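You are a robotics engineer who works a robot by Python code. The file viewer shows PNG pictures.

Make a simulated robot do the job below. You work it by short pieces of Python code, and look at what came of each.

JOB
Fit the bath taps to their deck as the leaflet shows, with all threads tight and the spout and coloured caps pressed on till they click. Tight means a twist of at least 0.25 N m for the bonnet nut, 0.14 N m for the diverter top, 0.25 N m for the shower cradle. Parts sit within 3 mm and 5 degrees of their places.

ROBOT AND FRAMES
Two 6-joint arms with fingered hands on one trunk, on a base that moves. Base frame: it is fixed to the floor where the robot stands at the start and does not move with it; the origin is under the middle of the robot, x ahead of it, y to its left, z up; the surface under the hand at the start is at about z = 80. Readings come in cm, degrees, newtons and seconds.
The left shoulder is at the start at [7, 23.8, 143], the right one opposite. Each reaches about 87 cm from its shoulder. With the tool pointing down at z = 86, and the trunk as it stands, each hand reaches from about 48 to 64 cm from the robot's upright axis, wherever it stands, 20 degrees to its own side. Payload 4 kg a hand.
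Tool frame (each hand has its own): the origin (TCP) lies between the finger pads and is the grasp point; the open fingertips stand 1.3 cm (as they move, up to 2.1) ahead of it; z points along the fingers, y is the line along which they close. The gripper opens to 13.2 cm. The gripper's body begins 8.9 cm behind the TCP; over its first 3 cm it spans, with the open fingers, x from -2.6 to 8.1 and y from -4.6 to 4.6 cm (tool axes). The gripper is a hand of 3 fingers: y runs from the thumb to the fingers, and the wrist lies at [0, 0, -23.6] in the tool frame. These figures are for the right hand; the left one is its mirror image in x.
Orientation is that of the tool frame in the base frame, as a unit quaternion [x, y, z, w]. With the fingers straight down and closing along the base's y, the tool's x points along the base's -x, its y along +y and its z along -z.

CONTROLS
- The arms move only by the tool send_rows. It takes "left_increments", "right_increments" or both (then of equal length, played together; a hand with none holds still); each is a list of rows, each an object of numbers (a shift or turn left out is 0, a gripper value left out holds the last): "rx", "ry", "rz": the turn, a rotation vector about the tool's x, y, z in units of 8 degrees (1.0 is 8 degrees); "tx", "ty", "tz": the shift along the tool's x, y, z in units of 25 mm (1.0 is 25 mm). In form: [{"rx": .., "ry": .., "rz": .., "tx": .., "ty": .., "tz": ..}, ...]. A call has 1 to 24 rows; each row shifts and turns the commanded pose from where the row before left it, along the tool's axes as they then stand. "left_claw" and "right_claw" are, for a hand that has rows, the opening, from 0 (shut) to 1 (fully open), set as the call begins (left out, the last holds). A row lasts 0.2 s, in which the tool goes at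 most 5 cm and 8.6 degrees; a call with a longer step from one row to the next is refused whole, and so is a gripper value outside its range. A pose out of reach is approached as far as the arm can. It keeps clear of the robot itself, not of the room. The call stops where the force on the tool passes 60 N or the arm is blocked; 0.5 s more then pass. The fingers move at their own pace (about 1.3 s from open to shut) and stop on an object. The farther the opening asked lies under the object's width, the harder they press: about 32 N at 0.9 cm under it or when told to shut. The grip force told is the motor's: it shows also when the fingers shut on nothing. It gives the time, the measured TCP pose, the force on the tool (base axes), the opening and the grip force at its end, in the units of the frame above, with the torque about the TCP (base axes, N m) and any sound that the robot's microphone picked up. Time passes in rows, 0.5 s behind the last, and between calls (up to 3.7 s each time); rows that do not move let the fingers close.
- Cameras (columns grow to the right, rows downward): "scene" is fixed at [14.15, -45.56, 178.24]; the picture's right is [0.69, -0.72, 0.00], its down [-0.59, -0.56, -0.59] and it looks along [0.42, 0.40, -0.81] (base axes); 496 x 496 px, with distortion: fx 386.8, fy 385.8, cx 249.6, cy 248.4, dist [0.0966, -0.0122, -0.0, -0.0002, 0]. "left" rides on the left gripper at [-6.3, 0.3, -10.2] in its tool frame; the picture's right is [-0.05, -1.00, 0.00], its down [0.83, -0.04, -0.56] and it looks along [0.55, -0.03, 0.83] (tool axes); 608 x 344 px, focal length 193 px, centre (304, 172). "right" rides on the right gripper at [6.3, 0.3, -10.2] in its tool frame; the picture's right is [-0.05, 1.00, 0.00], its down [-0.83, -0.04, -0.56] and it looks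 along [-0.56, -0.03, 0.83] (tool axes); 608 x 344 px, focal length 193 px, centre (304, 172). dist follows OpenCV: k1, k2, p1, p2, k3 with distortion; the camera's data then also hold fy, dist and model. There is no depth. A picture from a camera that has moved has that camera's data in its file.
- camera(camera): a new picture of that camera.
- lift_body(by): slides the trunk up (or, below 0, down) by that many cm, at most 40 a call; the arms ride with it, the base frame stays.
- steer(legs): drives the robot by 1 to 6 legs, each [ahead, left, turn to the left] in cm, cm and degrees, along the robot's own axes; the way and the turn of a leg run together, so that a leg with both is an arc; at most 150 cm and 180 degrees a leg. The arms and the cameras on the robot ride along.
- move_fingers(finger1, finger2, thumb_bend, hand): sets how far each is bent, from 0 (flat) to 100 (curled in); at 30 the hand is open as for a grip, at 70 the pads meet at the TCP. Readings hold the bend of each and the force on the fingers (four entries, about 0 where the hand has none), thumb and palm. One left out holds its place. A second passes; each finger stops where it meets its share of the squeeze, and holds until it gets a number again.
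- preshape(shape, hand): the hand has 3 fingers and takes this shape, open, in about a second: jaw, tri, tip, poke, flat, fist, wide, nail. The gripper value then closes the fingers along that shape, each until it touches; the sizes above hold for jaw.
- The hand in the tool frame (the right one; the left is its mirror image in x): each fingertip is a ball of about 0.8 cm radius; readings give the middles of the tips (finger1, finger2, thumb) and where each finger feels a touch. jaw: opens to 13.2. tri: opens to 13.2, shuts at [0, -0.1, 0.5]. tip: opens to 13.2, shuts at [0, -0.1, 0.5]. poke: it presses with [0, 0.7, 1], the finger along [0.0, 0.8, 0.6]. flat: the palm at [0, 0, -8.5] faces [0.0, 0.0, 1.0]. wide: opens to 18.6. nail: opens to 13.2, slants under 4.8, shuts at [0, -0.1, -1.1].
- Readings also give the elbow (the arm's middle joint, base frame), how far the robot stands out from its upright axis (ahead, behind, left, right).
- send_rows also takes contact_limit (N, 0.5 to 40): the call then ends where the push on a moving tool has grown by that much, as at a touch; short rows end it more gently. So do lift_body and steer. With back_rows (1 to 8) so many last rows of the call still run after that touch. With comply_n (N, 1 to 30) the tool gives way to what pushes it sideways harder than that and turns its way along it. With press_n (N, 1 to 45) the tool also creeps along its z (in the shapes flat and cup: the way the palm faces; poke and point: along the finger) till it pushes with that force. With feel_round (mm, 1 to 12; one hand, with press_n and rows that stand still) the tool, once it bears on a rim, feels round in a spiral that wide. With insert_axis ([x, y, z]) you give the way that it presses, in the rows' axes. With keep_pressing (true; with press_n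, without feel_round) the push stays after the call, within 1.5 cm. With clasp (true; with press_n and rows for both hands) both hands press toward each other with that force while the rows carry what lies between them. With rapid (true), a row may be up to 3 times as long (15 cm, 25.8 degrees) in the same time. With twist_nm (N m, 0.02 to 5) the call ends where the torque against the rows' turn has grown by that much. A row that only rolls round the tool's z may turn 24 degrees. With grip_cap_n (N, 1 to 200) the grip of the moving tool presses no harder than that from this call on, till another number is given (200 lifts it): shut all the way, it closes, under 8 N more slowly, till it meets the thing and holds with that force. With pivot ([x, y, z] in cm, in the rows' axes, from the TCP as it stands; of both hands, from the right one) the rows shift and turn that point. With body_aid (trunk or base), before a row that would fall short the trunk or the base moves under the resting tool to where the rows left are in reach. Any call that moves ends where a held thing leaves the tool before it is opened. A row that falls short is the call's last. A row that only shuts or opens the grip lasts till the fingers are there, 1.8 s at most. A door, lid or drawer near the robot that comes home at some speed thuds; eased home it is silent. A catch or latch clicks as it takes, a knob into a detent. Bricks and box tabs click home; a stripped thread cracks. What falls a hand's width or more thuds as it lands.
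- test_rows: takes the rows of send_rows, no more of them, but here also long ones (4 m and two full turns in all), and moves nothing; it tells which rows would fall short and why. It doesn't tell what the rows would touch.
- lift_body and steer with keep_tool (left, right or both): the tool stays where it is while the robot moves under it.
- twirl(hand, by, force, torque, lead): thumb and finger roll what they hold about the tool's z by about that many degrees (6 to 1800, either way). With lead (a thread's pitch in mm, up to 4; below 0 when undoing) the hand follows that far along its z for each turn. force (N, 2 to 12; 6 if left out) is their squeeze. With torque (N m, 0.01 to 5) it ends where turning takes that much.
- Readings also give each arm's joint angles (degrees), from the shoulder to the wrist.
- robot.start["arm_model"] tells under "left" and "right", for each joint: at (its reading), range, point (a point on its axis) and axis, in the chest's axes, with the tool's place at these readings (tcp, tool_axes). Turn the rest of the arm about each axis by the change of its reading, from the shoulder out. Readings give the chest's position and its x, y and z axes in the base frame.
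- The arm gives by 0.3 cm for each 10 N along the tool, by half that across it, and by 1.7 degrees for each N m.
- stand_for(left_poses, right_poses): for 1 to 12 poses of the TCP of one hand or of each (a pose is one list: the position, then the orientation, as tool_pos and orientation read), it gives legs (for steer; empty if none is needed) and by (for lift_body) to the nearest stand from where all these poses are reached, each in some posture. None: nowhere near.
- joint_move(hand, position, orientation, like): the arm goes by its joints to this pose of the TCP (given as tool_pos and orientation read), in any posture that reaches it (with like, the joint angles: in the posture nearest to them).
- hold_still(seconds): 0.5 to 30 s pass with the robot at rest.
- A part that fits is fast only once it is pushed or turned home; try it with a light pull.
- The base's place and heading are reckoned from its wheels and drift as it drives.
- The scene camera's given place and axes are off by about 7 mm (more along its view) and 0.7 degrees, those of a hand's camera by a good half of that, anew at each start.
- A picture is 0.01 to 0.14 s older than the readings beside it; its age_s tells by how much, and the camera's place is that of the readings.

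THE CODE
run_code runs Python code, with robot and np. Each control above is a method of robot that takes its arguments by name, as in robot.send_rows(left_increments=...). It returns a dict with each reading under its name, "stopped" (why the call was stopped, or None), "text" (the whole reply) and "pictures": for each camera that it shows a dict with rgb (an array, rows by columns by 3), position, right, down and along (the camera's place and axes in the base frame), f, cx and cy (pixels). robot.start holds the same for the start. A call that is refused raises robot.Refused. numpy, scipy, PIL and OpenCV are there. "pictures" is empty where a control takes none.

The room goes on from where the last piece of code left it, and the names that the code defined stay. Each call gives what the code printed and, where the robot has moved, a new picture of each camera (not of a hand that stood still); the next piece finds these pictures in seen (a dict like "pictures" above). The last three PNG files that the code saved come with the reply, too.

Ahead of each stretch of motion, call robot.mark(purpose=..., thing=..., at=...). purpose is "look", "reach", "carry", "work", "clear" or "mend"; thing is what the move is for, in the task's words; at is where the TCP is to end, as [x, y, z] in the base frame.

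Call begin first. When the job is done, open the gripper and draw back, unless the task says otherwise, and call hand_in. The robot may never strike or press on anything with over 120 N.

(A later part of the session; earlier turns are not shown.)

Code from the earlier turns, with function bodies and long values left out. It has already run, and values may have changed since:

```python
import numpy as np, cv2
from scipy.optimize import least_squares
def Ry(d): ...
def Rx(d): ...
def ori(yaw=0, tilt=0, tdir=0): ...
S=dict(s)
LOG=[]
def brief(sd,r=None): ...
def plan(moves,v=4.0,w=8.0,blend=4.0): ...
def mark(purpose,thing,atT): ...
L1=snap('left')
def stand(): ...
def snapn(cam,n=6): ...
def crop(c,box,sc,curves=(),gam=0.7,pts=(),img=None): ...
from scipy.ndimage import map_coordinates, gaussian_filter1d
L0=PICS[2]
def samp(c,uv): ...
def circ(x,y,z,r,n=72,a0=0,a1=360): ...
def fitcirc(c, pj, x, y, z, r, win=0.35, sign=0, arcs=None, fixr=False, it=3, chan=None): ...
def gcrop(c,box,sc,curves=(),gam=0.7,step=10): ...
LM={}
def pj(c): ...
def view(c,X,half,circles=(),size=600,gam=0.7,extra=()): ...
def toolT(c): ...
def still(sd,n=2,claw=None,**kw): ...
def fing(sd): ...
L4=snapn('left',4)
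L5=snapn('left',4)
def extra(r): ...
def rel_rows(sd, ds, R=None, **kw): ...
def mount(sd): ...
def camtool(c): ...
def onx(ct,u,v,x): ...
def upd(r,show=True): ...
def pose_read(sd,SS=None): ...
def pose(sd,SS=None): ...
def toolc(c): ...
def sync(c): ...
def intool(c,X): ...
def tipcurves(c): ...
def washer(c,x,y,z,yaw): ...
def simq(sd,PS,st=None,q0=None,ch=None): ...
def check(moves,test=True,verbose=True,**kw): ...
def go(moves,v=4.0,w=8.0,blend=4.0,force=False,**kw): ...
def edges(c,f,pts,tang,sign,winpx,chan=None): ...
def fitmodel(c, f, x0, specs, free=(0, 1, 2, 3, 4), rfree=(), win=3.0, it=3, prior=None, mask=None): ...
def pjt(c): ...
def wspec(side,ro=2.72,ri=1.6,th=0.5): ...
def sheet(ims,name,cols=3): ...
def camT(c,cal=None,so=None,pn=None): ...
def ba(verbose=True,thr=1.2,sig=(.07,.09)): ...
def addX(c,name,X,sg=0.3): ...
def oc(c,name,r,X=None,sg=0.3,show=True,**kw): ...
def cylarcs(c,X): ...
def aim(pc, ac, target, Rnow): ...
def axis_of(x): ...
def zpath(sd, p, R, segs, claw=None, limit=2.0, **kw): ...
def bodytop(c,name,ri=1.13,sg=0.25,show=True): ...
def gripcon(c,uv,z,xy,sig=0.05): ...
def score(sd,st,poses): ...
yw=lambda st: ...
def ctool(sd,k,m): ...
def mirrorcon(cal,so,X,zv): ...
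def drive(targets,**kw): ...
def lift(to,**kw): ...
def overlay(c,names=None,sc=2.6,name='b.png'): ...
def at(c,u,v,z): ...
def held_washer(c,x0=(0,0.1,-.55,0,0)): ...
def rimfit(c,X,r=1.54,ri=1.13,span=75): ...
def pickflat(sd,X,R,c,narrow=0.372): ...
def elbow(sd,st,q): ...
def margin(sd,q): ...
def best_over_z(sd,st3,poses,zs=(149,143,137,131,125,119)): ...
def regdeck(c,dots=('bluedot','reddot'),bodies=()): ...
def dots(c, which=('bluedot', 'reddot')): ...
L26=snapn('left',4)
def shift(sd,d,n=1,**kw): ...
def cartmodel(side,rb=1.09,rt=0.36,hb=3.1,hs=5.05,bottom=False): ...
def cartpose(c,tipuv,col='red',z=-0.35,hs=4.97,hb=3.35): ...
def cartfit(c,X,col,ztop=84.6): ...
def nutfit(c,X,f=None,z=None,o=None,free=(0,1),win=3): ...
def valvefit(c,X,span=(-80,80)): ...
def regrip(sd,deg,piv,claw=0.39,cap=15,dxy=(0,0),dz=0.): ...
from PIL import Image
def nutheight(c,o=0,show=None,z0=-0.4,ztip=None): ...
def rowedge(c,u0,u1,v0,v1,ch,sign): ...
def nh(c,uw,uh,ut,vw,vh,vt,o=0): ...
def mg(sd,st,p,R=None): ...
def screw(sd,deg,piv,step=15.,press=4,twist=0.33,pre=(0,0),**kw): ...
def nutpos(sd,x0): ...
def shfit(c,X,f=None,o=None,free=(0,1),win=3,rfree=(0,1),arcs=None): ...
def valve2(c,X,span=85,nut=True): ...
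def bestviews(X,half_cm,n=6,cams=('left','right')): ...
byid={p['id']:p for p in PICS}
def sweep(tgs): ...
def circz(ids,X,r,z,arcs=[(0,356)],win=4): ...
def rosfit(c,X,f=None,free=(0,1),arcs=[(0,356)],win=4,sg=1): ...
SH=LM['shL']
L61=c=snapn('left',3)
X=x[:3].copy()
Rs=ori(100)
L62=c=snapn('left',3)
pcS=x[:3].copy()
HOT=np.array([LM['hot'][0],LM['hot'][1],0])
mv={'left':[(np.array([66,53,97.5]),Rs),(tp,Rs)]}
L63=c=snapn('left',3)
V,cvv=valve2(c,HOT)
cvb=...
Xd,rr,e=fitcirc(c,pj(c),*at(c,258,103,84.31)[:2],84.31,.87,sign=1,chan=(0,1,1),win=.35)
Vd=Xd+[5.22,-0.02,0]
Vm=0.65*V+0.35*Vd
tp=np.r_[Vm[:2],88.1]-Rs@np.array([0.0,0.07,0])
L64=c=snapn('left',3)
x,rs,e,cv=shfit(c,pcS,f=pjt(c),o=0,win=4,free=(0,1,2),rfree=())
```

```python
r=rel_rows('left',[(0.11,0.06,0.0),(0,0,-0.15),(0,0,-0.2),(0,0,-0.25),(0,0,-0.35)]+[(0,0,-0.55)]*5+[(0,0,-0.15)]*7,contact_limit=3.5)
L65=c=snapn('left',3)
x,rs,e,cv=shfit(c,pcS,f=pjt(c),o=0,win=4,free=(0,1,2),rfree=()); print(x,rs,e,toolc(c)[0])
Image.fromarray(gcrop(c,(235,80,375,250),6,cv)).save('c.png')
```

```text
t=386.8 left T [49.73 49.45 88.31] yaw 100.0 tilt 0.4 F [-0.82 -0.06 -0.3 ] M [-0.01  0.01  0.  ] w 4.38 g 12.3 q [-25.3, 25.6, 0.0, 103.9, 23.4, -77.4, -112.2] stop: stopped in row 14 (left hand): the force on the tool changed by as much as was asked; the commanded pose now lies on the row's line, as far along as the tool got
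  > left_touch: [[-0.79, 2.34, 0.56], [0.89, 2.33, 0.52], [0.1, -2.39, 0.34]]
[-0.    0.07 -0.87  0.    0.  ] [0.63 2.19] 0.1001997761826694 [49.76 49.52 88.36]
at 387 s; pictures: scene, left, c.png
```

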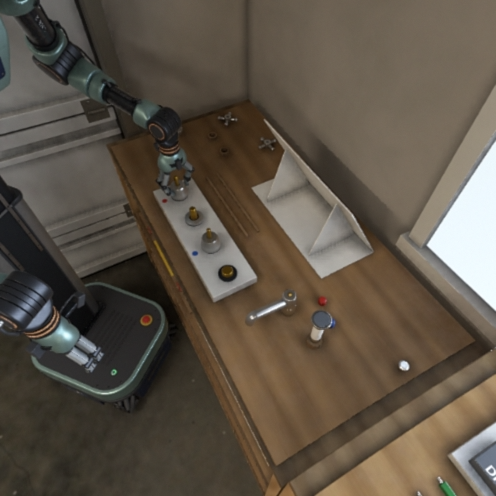

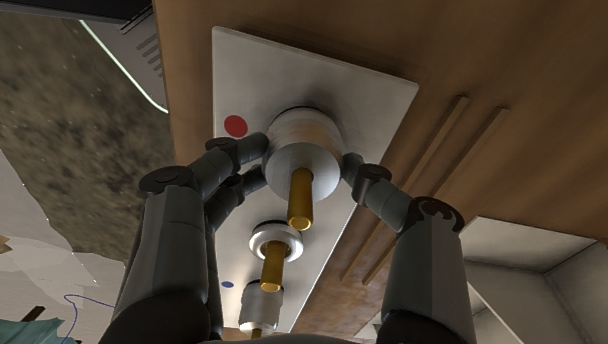

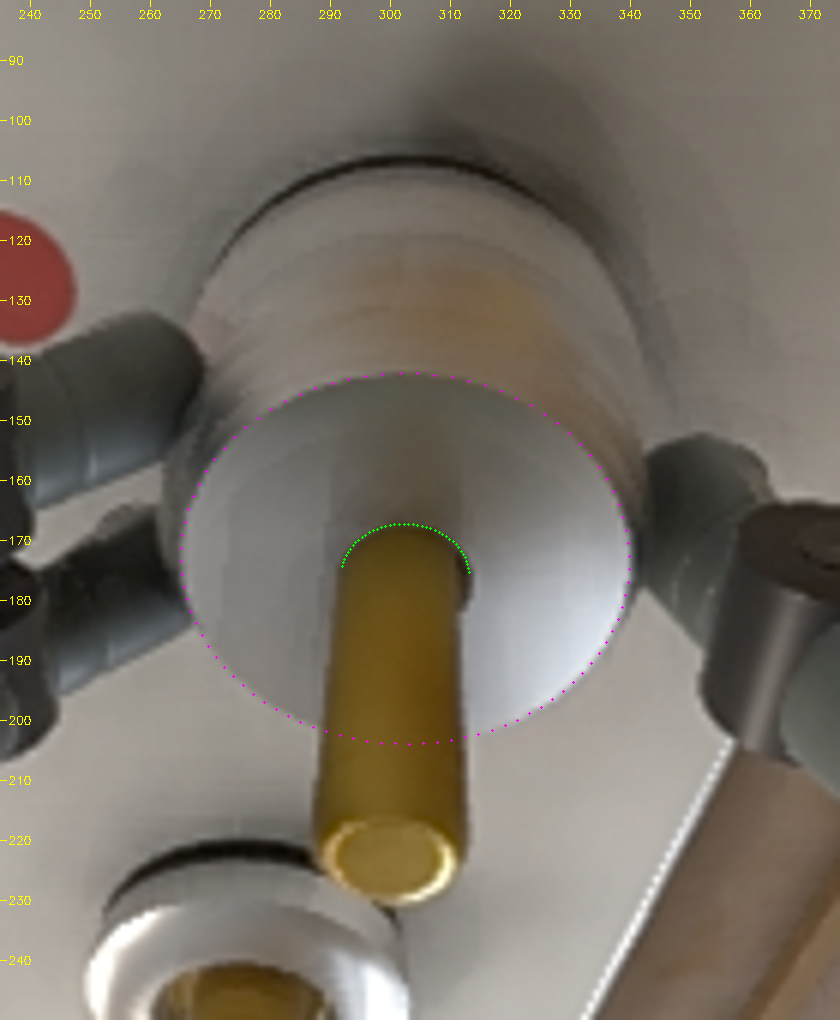

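```python
mark('clear','shroud',[52,51,97])
r=upd(robot.send_rows(left_increments=[dict(tx=0.)]*2,left_claw=0.5,grip_cap_n=200)); brief('left',r); extra(r)
p0=pose('left')[0]
r=go({'left':[(np.r_[p0[:2],95.3],ori(100)),(np.array([52.5,50.5,97.5]),ori(100))]},v=3.5,blend=2)
L66=snapn('left',3)
H2=LM['h2']
ims=[gcrop(L61,(375,40,495,160),7),gcrop(L62,(395,40,535,180),6)]
sheet(ims,'b.png',2)
for n in ('h1','h2'): print(n,LM[n],[(round(a),i) for a,z,i in bestviews(LM[n],6)][:8])
print([(k,globals()[k]['id']) for k in ('L25','L26','L27','L28','L33','L34') ])
```

```text
t=388.1 left T [49.73 49.44 88.32] yaw 100.0 tilt 0.4 F [-0.25  0.13  0.3 ] M [-0.01 -0.    0.02] w 6.47 g 0.0 q [-25.3, 25.6, 0.0, 103.9, 23.3, -77.4, -112.1] stop: None
t=389.6 left T [52.41 50.66 97.39] yaw 100.1 tilt 0.4 F [-0.38  0.51 -0.9 ] M [-0.01 -0.    0.03] w 6.48 g 0.1 q [-30.4, 47.5, 0.0, 117.9, 40.2, -79.5, -97.7] stop: None
h1 [83.38 80.12 83.33] [(51, 86), (54, 3), (63, 52), (67, 56), (70, 99), (70, 98), (70, 96), (71, 36)]
h2 [89.46 59.44 83.33] [(16, 123), (18, 122), (41, 116), (41, 115), (41, 117), (42, 114), (43, 3), (47, 88)]
[('L25', 59), ('L26', 60), ('L27', 61), ('L28', 62), ('L33', 67), ('L34', 68)]
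at 390 s; pictures: scene, left, b.png
```

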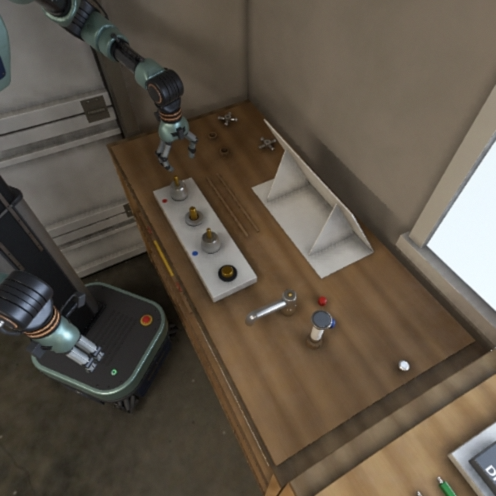

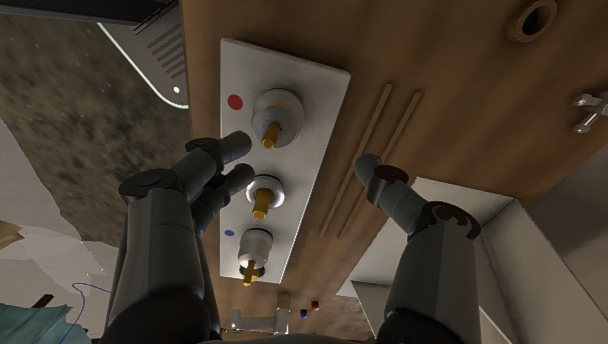

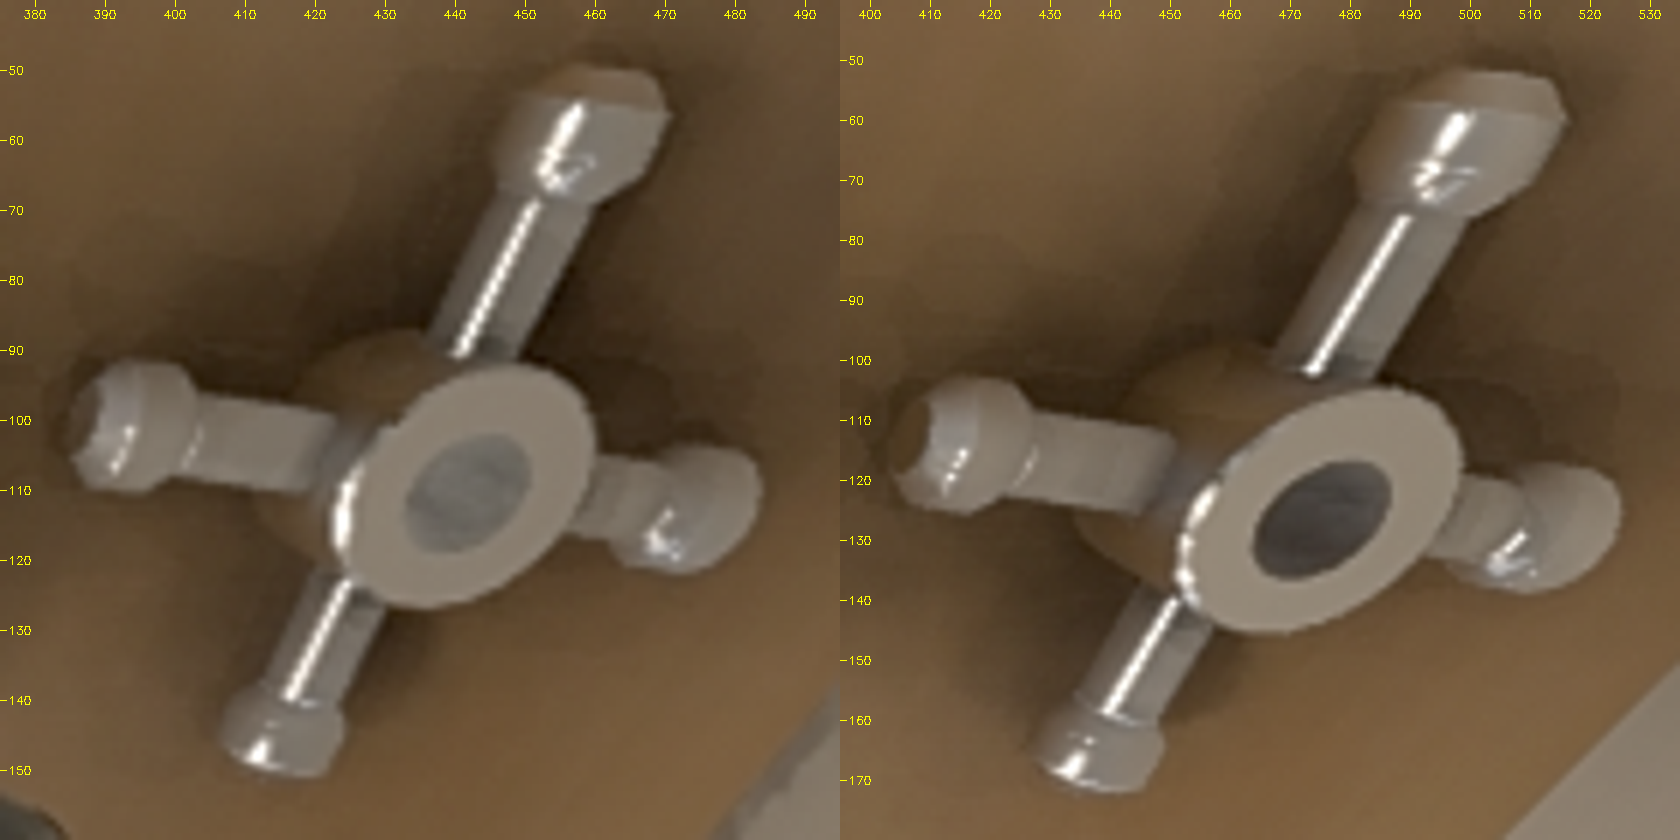

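```python
def hubfit(c,X,f=None,free=(0,1),rfree=(0,1),win=3,arcs=[(0,356)],r=(0.64,1.3)):
    return fitmodel(c,f or pj(c),[*X,0,0],[(r[0],0,[(0,356)],0),(r[1],0,arcs,0)],free=free,rfree=rfree,win=win)
def armfit(c,X,ang,dz=-1.0,ra=0.45,f=None,cam=None,free=(0,1,2),arms=(0,1,2,3),ss=np.arange(1.9,3.15,0.1),win=3,Rm=np.eye(3),up=1):
    # silhouettes of four arms: parameters angle, height under the hub's top, radius
    f=f or pj(c); cam=camT(c)['position'] if cam is None else cam; p=np.array([ang,dz,ra],float); X=np.array(X,float)
    def pts(p):
        out=[]
        for k in arms:
            a=np.radians(p[0]+90*k); d=Rm@np.array([np.cos(a),np.sin(a),0]); C=X+Rm@np.array([0,0,up*p[1]])+ss[:,None]*d
            n=np.cross(d,C-cam); n/=np.linalg.norm(n,axis=1,keepdims=True)
            for sg in (1,-1): out.append((C+sg*p[2]*n,sg*n,d))
        return out
    for it in range(3):
        E=[]
        for P,n,d in pts(p):
            uv=f(P); tg=f(P+0.01*d)-uv; nn=np.c_[tg[:,1],-tg[:,0]]; nn/=np.linalg.norm(nn,axis=1,keepdims=True)
            ds=np.linspace(-win-1,win+1,int((win+1)*10)+1); I=samp(c,uv[:,None]+ds[None,:,None]*nn[:,None]); I=I/(I.sum(2,keepdims=True)+20)*400+0.25*I
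            g=np.linalg.norm(gaussian_filter1d(I,3,axis=1,order=1,mode='nearest'),axis=2)*(np.abs(ds)<=win); E.append((uv+ds[g.argmax(1)][:,None]*nn,nn))
        def res(q):
            pp=p.copy(); pp[list(free)]=q
            return np.concatenate([((f(P)-e)*nn).sum(1) for (P,n,d),(e,nn) in zip(pts(pp),E)])
        o=least_squares(res,p[list(free)],loss='cauchy',f_scale=0.4); p[list(free)]=o.x; win=max(1.5,win*.7)
    return p,float(np.median(np.abs(o.fun))),[f(P) for P,n,d in pts(p)]
ims=[]
for cc,box in ((L61,(375,40,495,160)),(L62,(395,40,535,180))):
    x,rs,e,cv=hubfit(cc,H2,win=4); print(x[:3],rs,e)
    p,e,cva=armfit(cc,x[:3],0,-0.9,arms=(0,1,2,3),win=4); print(p,e)
    ex=[pj(cc)(circ(x[0],x[1],81.25,rs[1],40)),pj(cc)(np.array([[x[0]+s_*np.cos(np.radians(p[0]+90*k)),x[1]+s_*np.sin(np.radians(p[0]+90*k)),x[2]+p[1]] for k in range(4) for s_ in (3.5,4.0,4.5)]))]
    ims.append(gcrop(cc,box,840/(box[2]-box[0]),cv+[np.vstack(cva)]+ex))
sheet(ims,'b.png',2)
```

```text
[89.57 59.53 83.33] [0.63 1.28] 0.1683814713633171
[ 5.2  -1.05  0.47] 0.13180346587669356
[89.61 59.41 83.33] [0.64 1.27] 0.16814484623939674
[ 2.28 -0.8   0.39] 1.4327058476015626
at 390 s; pictures: b.png
```

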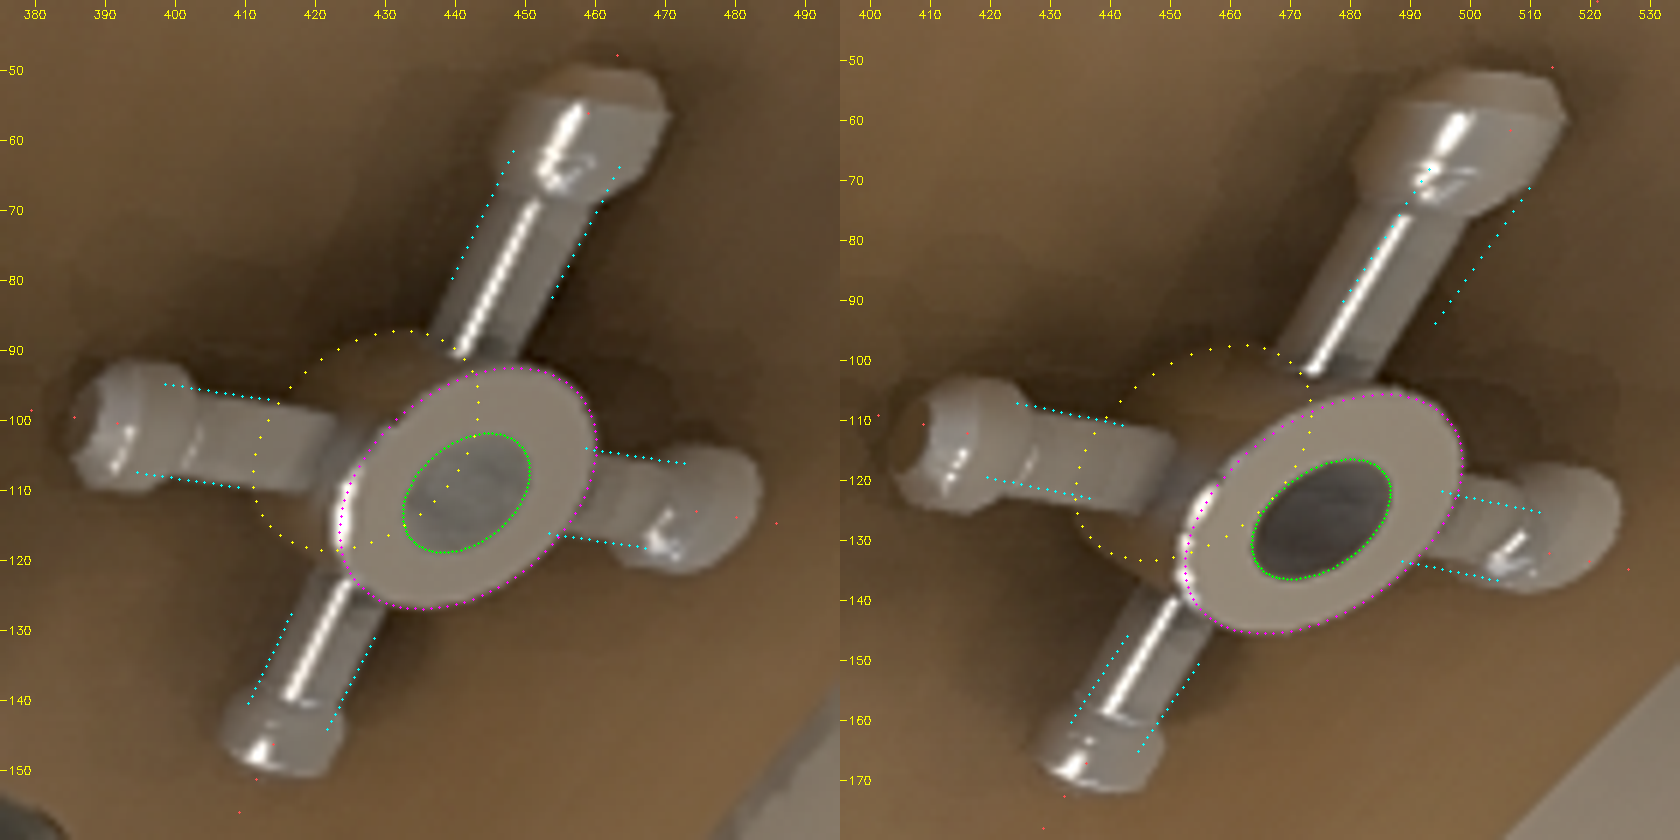

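```python
H2=np.array([89.55,59.48,83.33]); Rh=ori(140.2); g2=np.r_[H2[:2],82.8]+0.55*Rh[:,1]
st=stand()
for cz in (125,122,119,116,113): 
    m,q=mg('left',(*st[:3],cz),g2,Rh); print(cz,round(m),q.round(0))
cz=118; hv=g2+[0,0,3.0+149-cz]
mv={'left':[(np.array([70,56,108.]),ori(120)),(hv,Rh)]}
check(mv)
ims=[]
H1=LM['h1']
for i in (3,86):
    cc=byid[i]; x,rs,e,cv=hubfit(cc,H1,win=3); print(x[:3],rs,e)
    for a0 in (30,45,60):
        p,e,cva=armfit(cc,x[:3],a0,-1.05,0.47,free=(0,),win=3,ss=np.arange(1.9,2.9,0.1)); print(p,e)
    ims.append(view(cc,x[:3],30,extra=cv+[np.vstack(cva)],size=600))
sheet(ims,'b.png',2)
```

```text
125 -20 [  58.   49.    0.    7.   24.  -76. -129.]
122 3 [  49.   52.    0.   23.   31.  -86. -124.]
119 11 [  46.   54.    0.   31.   34.  -91. -122.]
116 16 [  46.   55.    0.   36.   35.  -96. -120.]
113 15 [  47.   57.    0.   39.   35. -100. -119.]
left 12 rows, ik 2.03 dq 16 end [  46.   56.    0.   38.   36.  -98. -119.] min [ -37.   48.    0.   38.   36.  -98. -119.] max [ 46.  86.   0. 118.  87. -59. -83.] elbow l 63.0 80.0 z 131.0
[83.35 80.15 83.33] [0.61 1.33] 0.1474309930623619
[22.48 -1.05  0.47] 0.8176865914414595
[49.9  -1.05  0.47] 0.2739840156782345
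[49.9  -1.05  0.47] 0.27983091248182307
[83.65 80.25 83.33] [0.59 1.36] 0.14809745025678656
[22.67 -1.05  0.47] 0.9946057348646133
[52.51 -1.05  0.47] 0.46439077316307453
[79.87 -1.05  0.47] 0.9893124981838469
at 390 s; pictures: b.png
```

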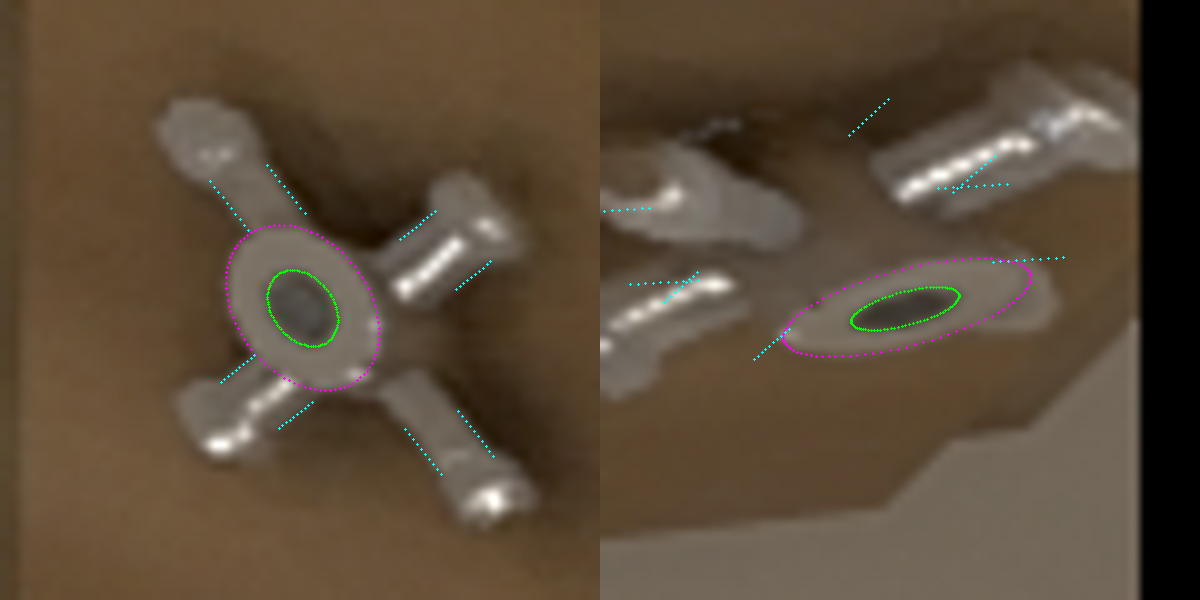

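```python
cz=119; hv=g2+[0,0,3.0+149-cz]
mv={'left':[(np.array([72,54,99.]),ori(115)),(np.array([84,57.5,107.]),ori(130)),(hv,Rh)]}
print(check(mv,blend=6))
def elbows(sd,mv,**kw):
    rows,PS=plan(mv,**kw); qs,w,el=simq(sd,PS[sd]); return qs,el
qs,el=elbows('left',mv,blend=6); print(el[-1],qs[:,1].round(0))
```

```text
left 13 rows, ik 0.02 dq 9 end [  46.   55.    0.   37.   35.  -96. -120.] min [ -30.   48.    0.   37.   35.  -96. -120.] max [ 46.  57.   0. 118.  58. -75. -97.] elbow l 63.0 79.0 z 130.0
True
[ 57.74  62.89 138.43] [48. 50. 54. 57. 57. 57. 57. 57. 57. 57. 57. 56. 56. 55.]
at 390 s; pictures: scene
```

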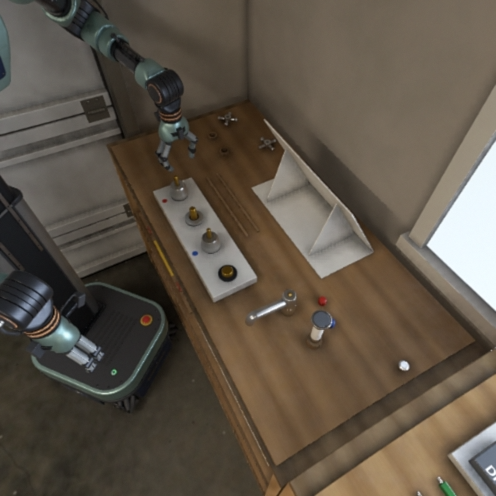

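```python
mark('reach','cross handle',g2)
r=go(mv,blend=6,claw=0.42)
r=lift(119); brief('left')
L67=c=snapn('left',3)
x,rs,e,cv=hubfit(c,H2,win=5); print(x[:3],rs,e,intool(c,x[:3]))
p,e,cva=armfit(c,x[:3],5.2,-1.05,0.47,free=(0,),win=3,ss=np.arange(1.7,2.85,0.1)); print(p,e)
Image.fromarray(view(c,x[:3],75,extra=cv+[np.vstack(cva)],size=900)).save('b.png')
```

```text
t=392.5 left T [ 89.3   59.07 115.9 ] yaw 140.2 tilt 0.5 F [ 0.09 -0.92 -0.3 ] M [-0.02  0.   -0.04] w 5.52 g 0.1 q [45.5, 55.8, 0.0, 36.9, 35.9, -96.8, -119.8] stop: None
chest 119.2 stop: None
t=396.6 left T [89.13 58.87 85.91] yaw 140.2 tilt 0.4 F [ 0.29  0.41 -0.1 ] M [0.06 0.02 0.04] w 5.52 g 0.0 q [45.2, 55.8, 0.0, 37.2, 36.0, -96.7, -119.7] stop: None
[89.55 59.48 83.33] [0.63 1.29] 0.17373084845007136 [ 0.04 -0.57  2.58]
[ 4.97 -1.05  0.47] 0.1125397688779527
at 397 s; pictures: scene, right, left, b.png
```

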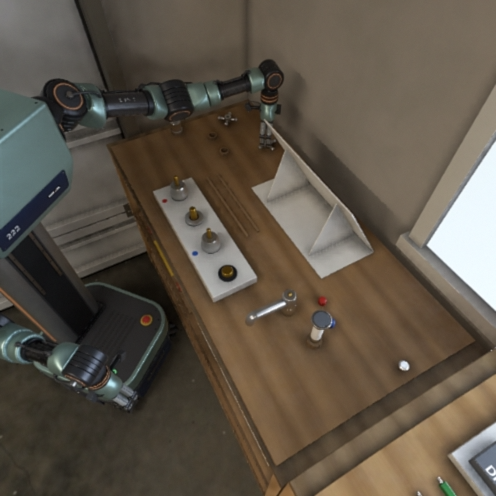

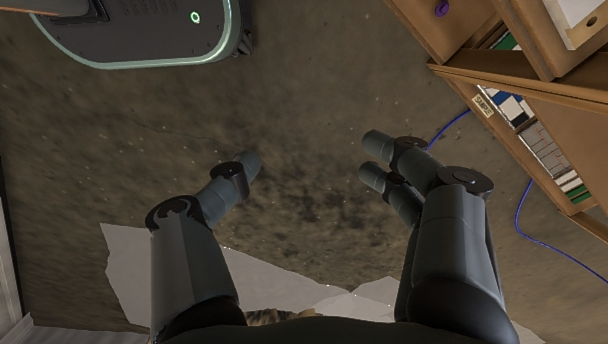

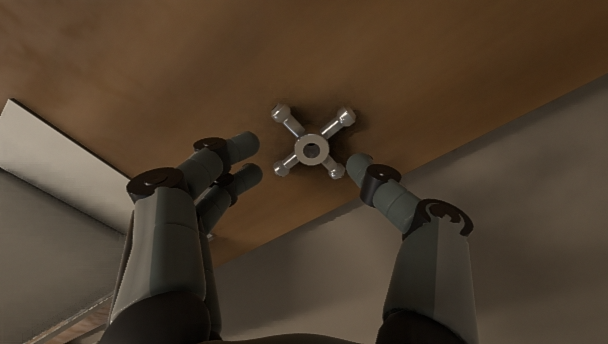

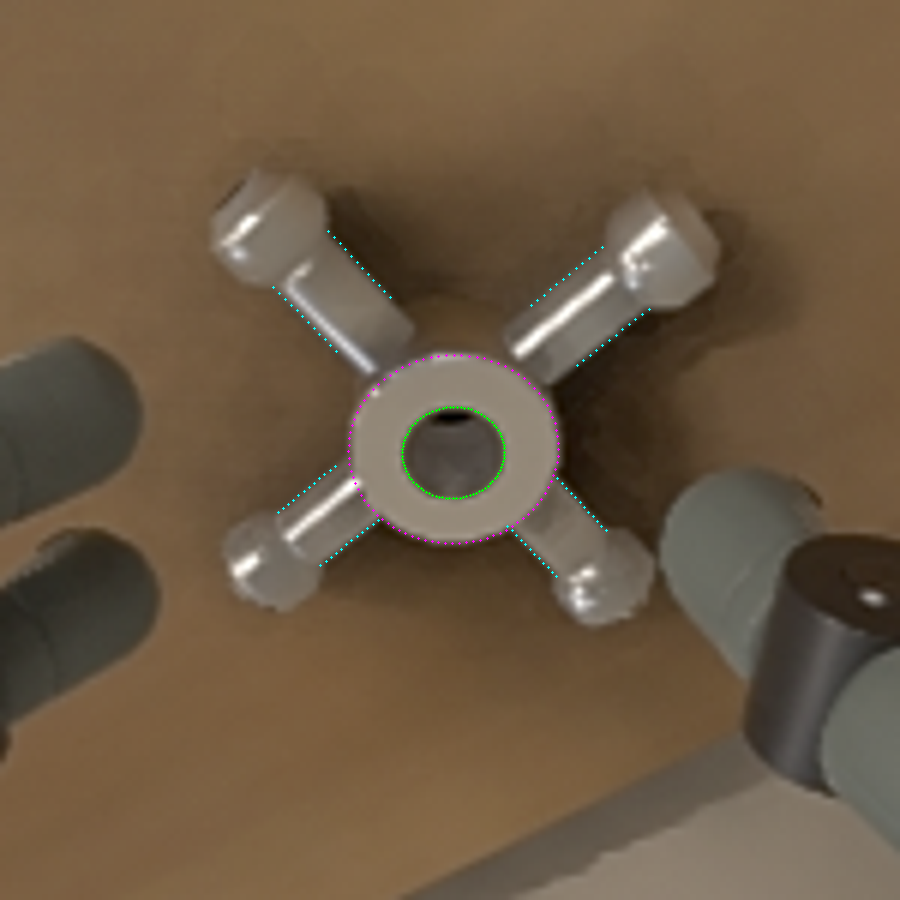

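```python
sync(c); X=x[:3].copy(); Rh=ori(140.0); tp=np.r_[X[:2],82.8]+0.57*Rh[:,1]
r=go({'left':[(tp,Rh)]},v=1.2,contact_limit=3)
r=still('left',4,claw=0,grip_cap_n=10); fing('left')
L68=c=snapn('left',3)
def handle_in_hand(c,x0,a0=45,o=0):
    f=pjt(c); x,rs,e,cv=fitmodel(c,f,[*x0,0,0],[(0.635,0,[(0,356)],0),(1.285,0,[(0,356)],0)],free=(0,1,2),win=4)
    cam=camtool(c['cam'])['position'] if isinstance(camtool(c['cam']),dict) else None
    p,e2,cva=armfit(c,x[:3],a0,-1.05,0.47,f=f,cam=cam,free=(0,),win=3,ss=np.arange(1.7,2.85,0.1),up=-1)
    print('hub',x[:3],round(e,2),'arms',p,round(e2,2)); return x[:3],p[0],cv+[np.vstack(cva)]
try:
    pcH,aH,cv=handle_in_hand(c,[0,-0.57,-0.55])
except Exception as ex: print(ex); cv=[]
Image.fromarray(gcrop(c,(230,90,400,240),6,cv)).save('b.png')
```

```text
t=398.2 left T [89.26 59.   82.61] yaw 140.1 tilt 0.3 F [ 1.23 -0.55  0.  ] M [-0.05  0.02  0.03] w 5.52 g 0.1 q [45.4, 54.0, 0.0, 32.3, 35.0, -91.7, -121.3] stop: None
t=401.0 left T [89.26 58.95 82.8 ] yaw 140.1 tilt 0.3 F [-0.12  0.38  0.2 ] M [ 0.03 -0.02 -0.01] w 2.68 g 10.4 q [44.7, 54.2, 0.0, 33.1, 35.5, -92.0, -121.0] stop: None
  > left_touch: [[-1.32, 1.85, -0.17], [1.22, 1.71, 0.0], [0.0, -1.18, 0.0]]
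  tips [[-1.24, 1.97, 0.42], [1.2, 1.9, 0.43], [0.02, -1.87, 0.28]] ff [1.9, 2.6, 0.1, 0.0, 4.0, 0.1] bend [63.0, 64.0, 63.0]
string indices must be integers, not 'str'
at 401 s; pictures: scene, left, b.png
```

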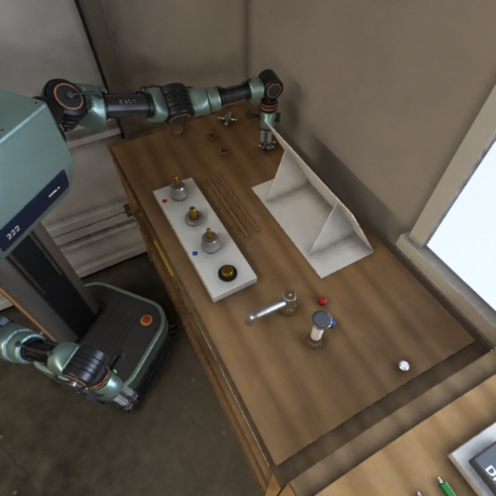

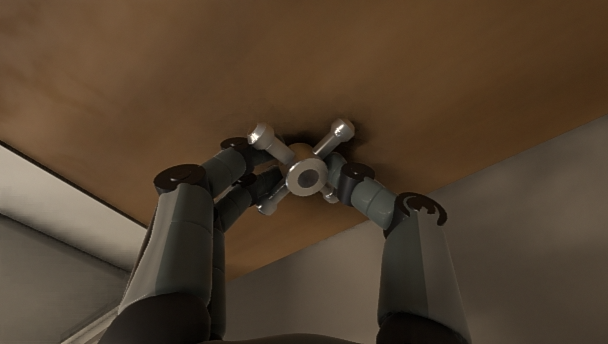

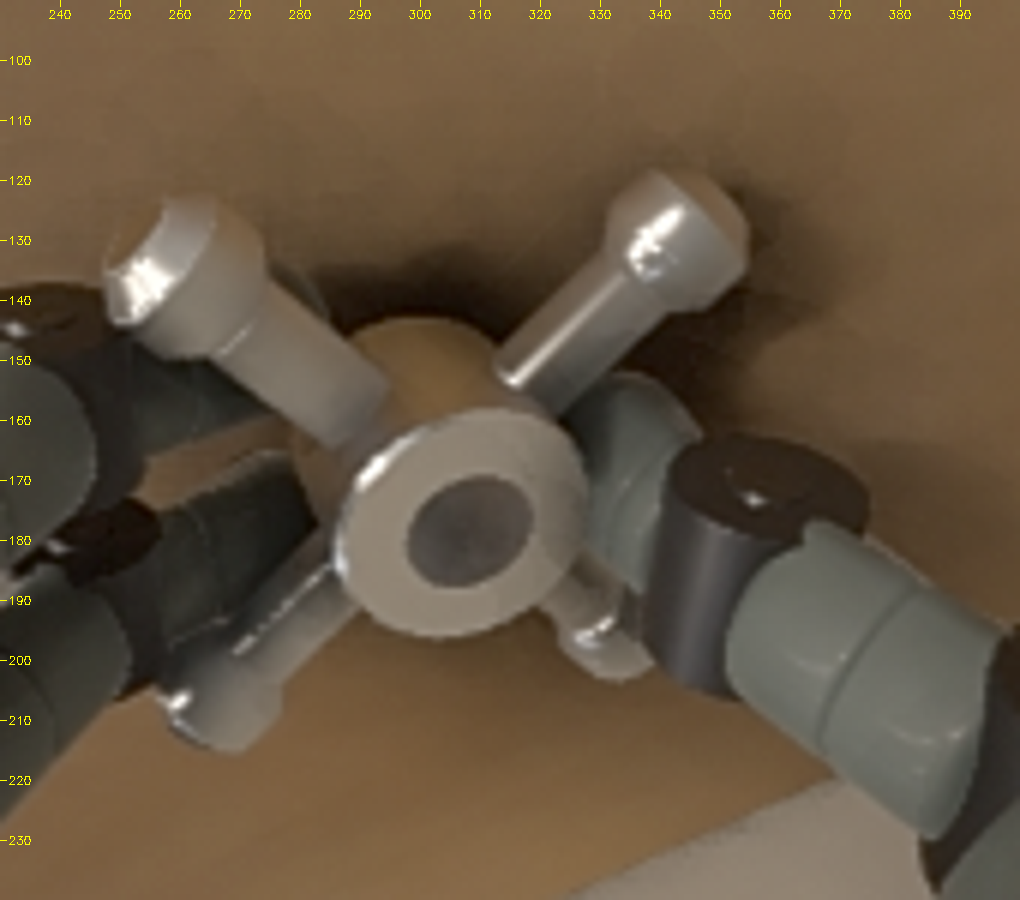

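```python
f=pjt(c)
x,rs,e,cv=fitmodel(c,f,[0,-0.25,-1.0,-18,0],[(0.635,0,[(0,356)],0),(1.285,0,[(0,356)],0)],free=(0,1,2,3,4),win=5); print(x,e)
x,rs,e,cv=fitmodel(c,f,[0,-0.25,-1.0,18,0],[(0.635,0,[(0,356)],0),(1.285,0,[(0,356)],0)],free=(0,1,2,3,4),win=5); print(x,e)
print(type(LOG),len(LOG),type(LOG[0]))
try: print(sorted(set((l.get('left_shape'),l.get('right_shape')) for l in LOG if isinstance(l,dict))))
except Exception as ex: print(ex)
print(robot.start['left_shape'], robot.start['left_fingertips'], robot.start['left_bend'])
ims=[crop(p,(100,100,510,344),2.2) for p in (L0,L1,L4,L5,L26,L67)]
sheet(ims,'b.png',2)
```

```text
[ -0.16  -0.26  -1.3  -17.68  -0.49] 0.20376068641656547
[ -0.16  -0.26  -1.3  -17.69  -0.48] 0.20907439244739706
<class 'list'> 300 <class 'dict'>
'<' not supported between instances of 'str' and 'NoneType'
jaw [[-1.18, 7.38, 0.48], [1.23, 7.41, 0.49], [0.0, -7.5, 0.42]] [30.0, 30.0, 30.0]
at 401 s; pictures: b.png
```

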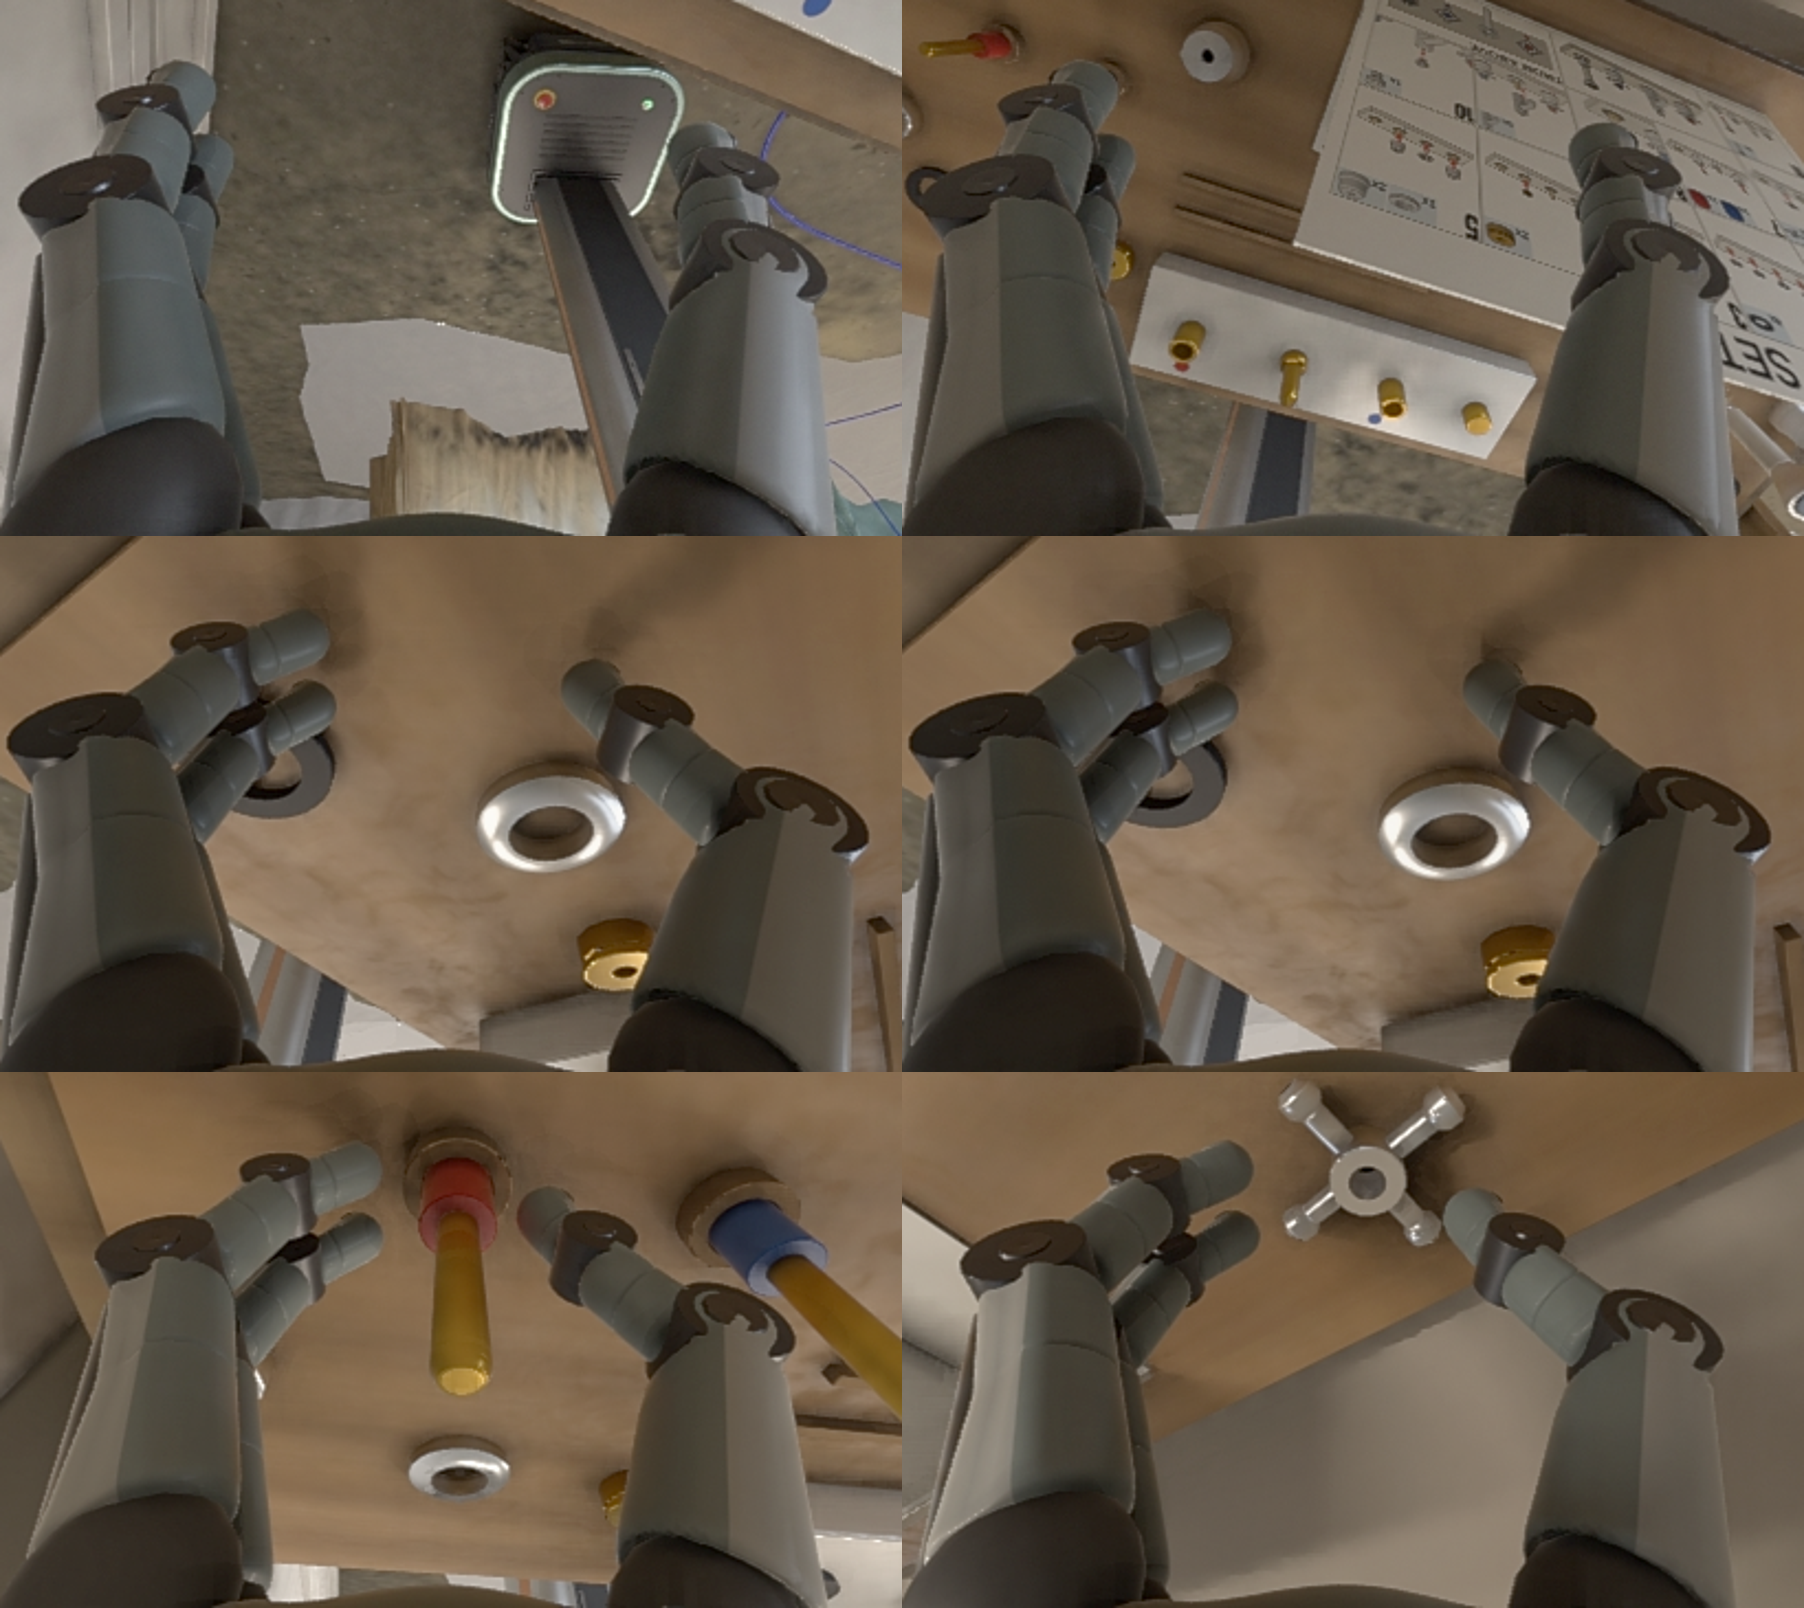

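```python
last=None
for l in LOG:
    k=(l.get('left_shape'),l.get('right_shape'))
    if k!=last and k[0]: print(l.get('time'),k,l.get('left_gripper_width')); last=k
print({k:v for k,v in L4.items() if k in('t','time','id')},list(L4.keys()))
ct=camtool(L67)
def onx(ct,u,v,x):
    d=ct['along']+ct['right']*(u-ct['cx'])/ct['f']+ct['down']*(v-ct['cy'])/ct['f']; return ct['position']+d*(x-ct['position'][0])/d[0]
# joint caps (near faces) of finger1 and the thumb in picture L67
print('finger DIP',onx(ct,100+(1145-902)/2.2,100+(1168-1072)/2.2,-2.1),'PIP',onx(ct,100+(1022-902)/2.2,100+(1250-1072)/2.2,-2.4))
print('thumb DIP',onx(ct,100+(1527-902)/2.2,100+(1235-1072)/2.2,-0.9),'PIP',onx(ct,100+(1662-902)/2.2,100+(1323-1072)/2.2,-1.2))
print('jaw open: finger DIP',onx(ct,100+143/2.2,100+100/2.2,-2.1),'PIP',onx(ct,100+90/2.2,100+190/2.2,-2.4))
print('L4: finger DIP',onx(ct,100+208/2.2,100+(637-536)/2.2,-2.1),'PIP',onx(ct,100+75/2.2,100+(724-536)/2.2,-2.4))
```

```text
2.4 ('jaw', 'jaw') 13.18
13.0 ('nail', 'jaw') 13.18
23.4 ('tip', 'jaw') 13.09
32.2 ('nail', 'jaw') 13.16
58.7 ('nail', 'nail') 5.7
136.5 ('tip', 'nail') 13.06
242.4 ('tip', 'tip') 5.85
342.9 ('nail', 'tip') 12.47
366.7 ('tip', 'tip') 12.45
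{'id': 9} ['position', 'right', 'down', 'along', 'f', 'cx', 'cy', 'age_s', 'rgb', 'cam', 'S', 'stand', 'id', 'rgb1', 'f32']
finger DIP [-2.1   4.78 -1.39] PIP [-2.4   5.11 -5.  ]
thumb DIP [-0.9  -4.3  -1.58] PIP [-1.2  -5.57 -4.74]
jaw open: finger DIP [-2.1   6.76 -1.83] PIP [-2.4   5.33 -5.32]
L4: finger DIP [-2.1   5.41 -1.72] PIP [-2.4   5.57 -5.28]
at 401 s; pictures: none, as the robot has not moved
```

```python
def handle_in_hand(c,x0,a0=45):
    f=pjt(c); x,rs,e,cv=fitmodel(c,f,x0,[(0.635,0,[(0,356)],0),(1.285,0,[(0,356)],0)],free=(0,1,2,3,4),win=4)
    Rm=Rx(x[3])@Ry(x[4]); cam=camtool(c)['position']
    p,e2,cva=armfit(c,x[:3],a0,-1.05,0.47,f=f,cam=cam,free=(0,),win=3,ss=np.arange(1.7,2.85,0.1),up=-1,Rm=Rm)
    print('hub',x,round(e,2),'arms',p,round(e2,2)); return x,p[0],cv+[np.vstack(cva)]
xH,aH,cv=handle_in_hand(c,x)
im1=gcrop(c,(230,90,400,240),5,cv)
mark('carry','cross handle',[49.56,49.47,91])
r=lift(149); brief('left'); fing('left')
L69=c=snapn('left',3)
xH,aH,cv=handle_in_hand(c,xH,aH)
sheet([im1,gcrop(c,(230,90,400,240),5,cv)],'b.png',2)
```

```text
hub [ -0.17  -0.26  -1.31 -17.56  -0.55] 0.2 arms [44.21 -1.05  0.47] 0.31
chest 148.72 stop: None
  > left_touch: [[-1.32, 1.75, -0.05], [1.09, 1.48, 0.12], [0.0, -1.36, 0.13]]
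t=405.2 left T [ 89.3   58.92 112.39] yaw 140.1 tilt 0.3 F [-0.23 -0.92 -0.4 ] M [-0.01  0.03 -0.02] w 2.16 g 9.8 q [44.3, 54.4, 0.0, 33.6, 35.9, -92.2, -120.8] stop: None
  tips [[-1.15, 1.83, 0.56], [1.2, 1.75, 0.48], [0.02, -1.87, 0.28]] ff [4.0, 5.3, 0.0, 0.0, 7.8, 0.0] bend [64.0, 64.0, 63.0]
hub [ -0.13  -0.34  -1.19 -19.18  -0.46] 0.19 arms [44.91 -1.05  0.47] 0.44
at 405 s; pictures: scene, right, left, b.png
```

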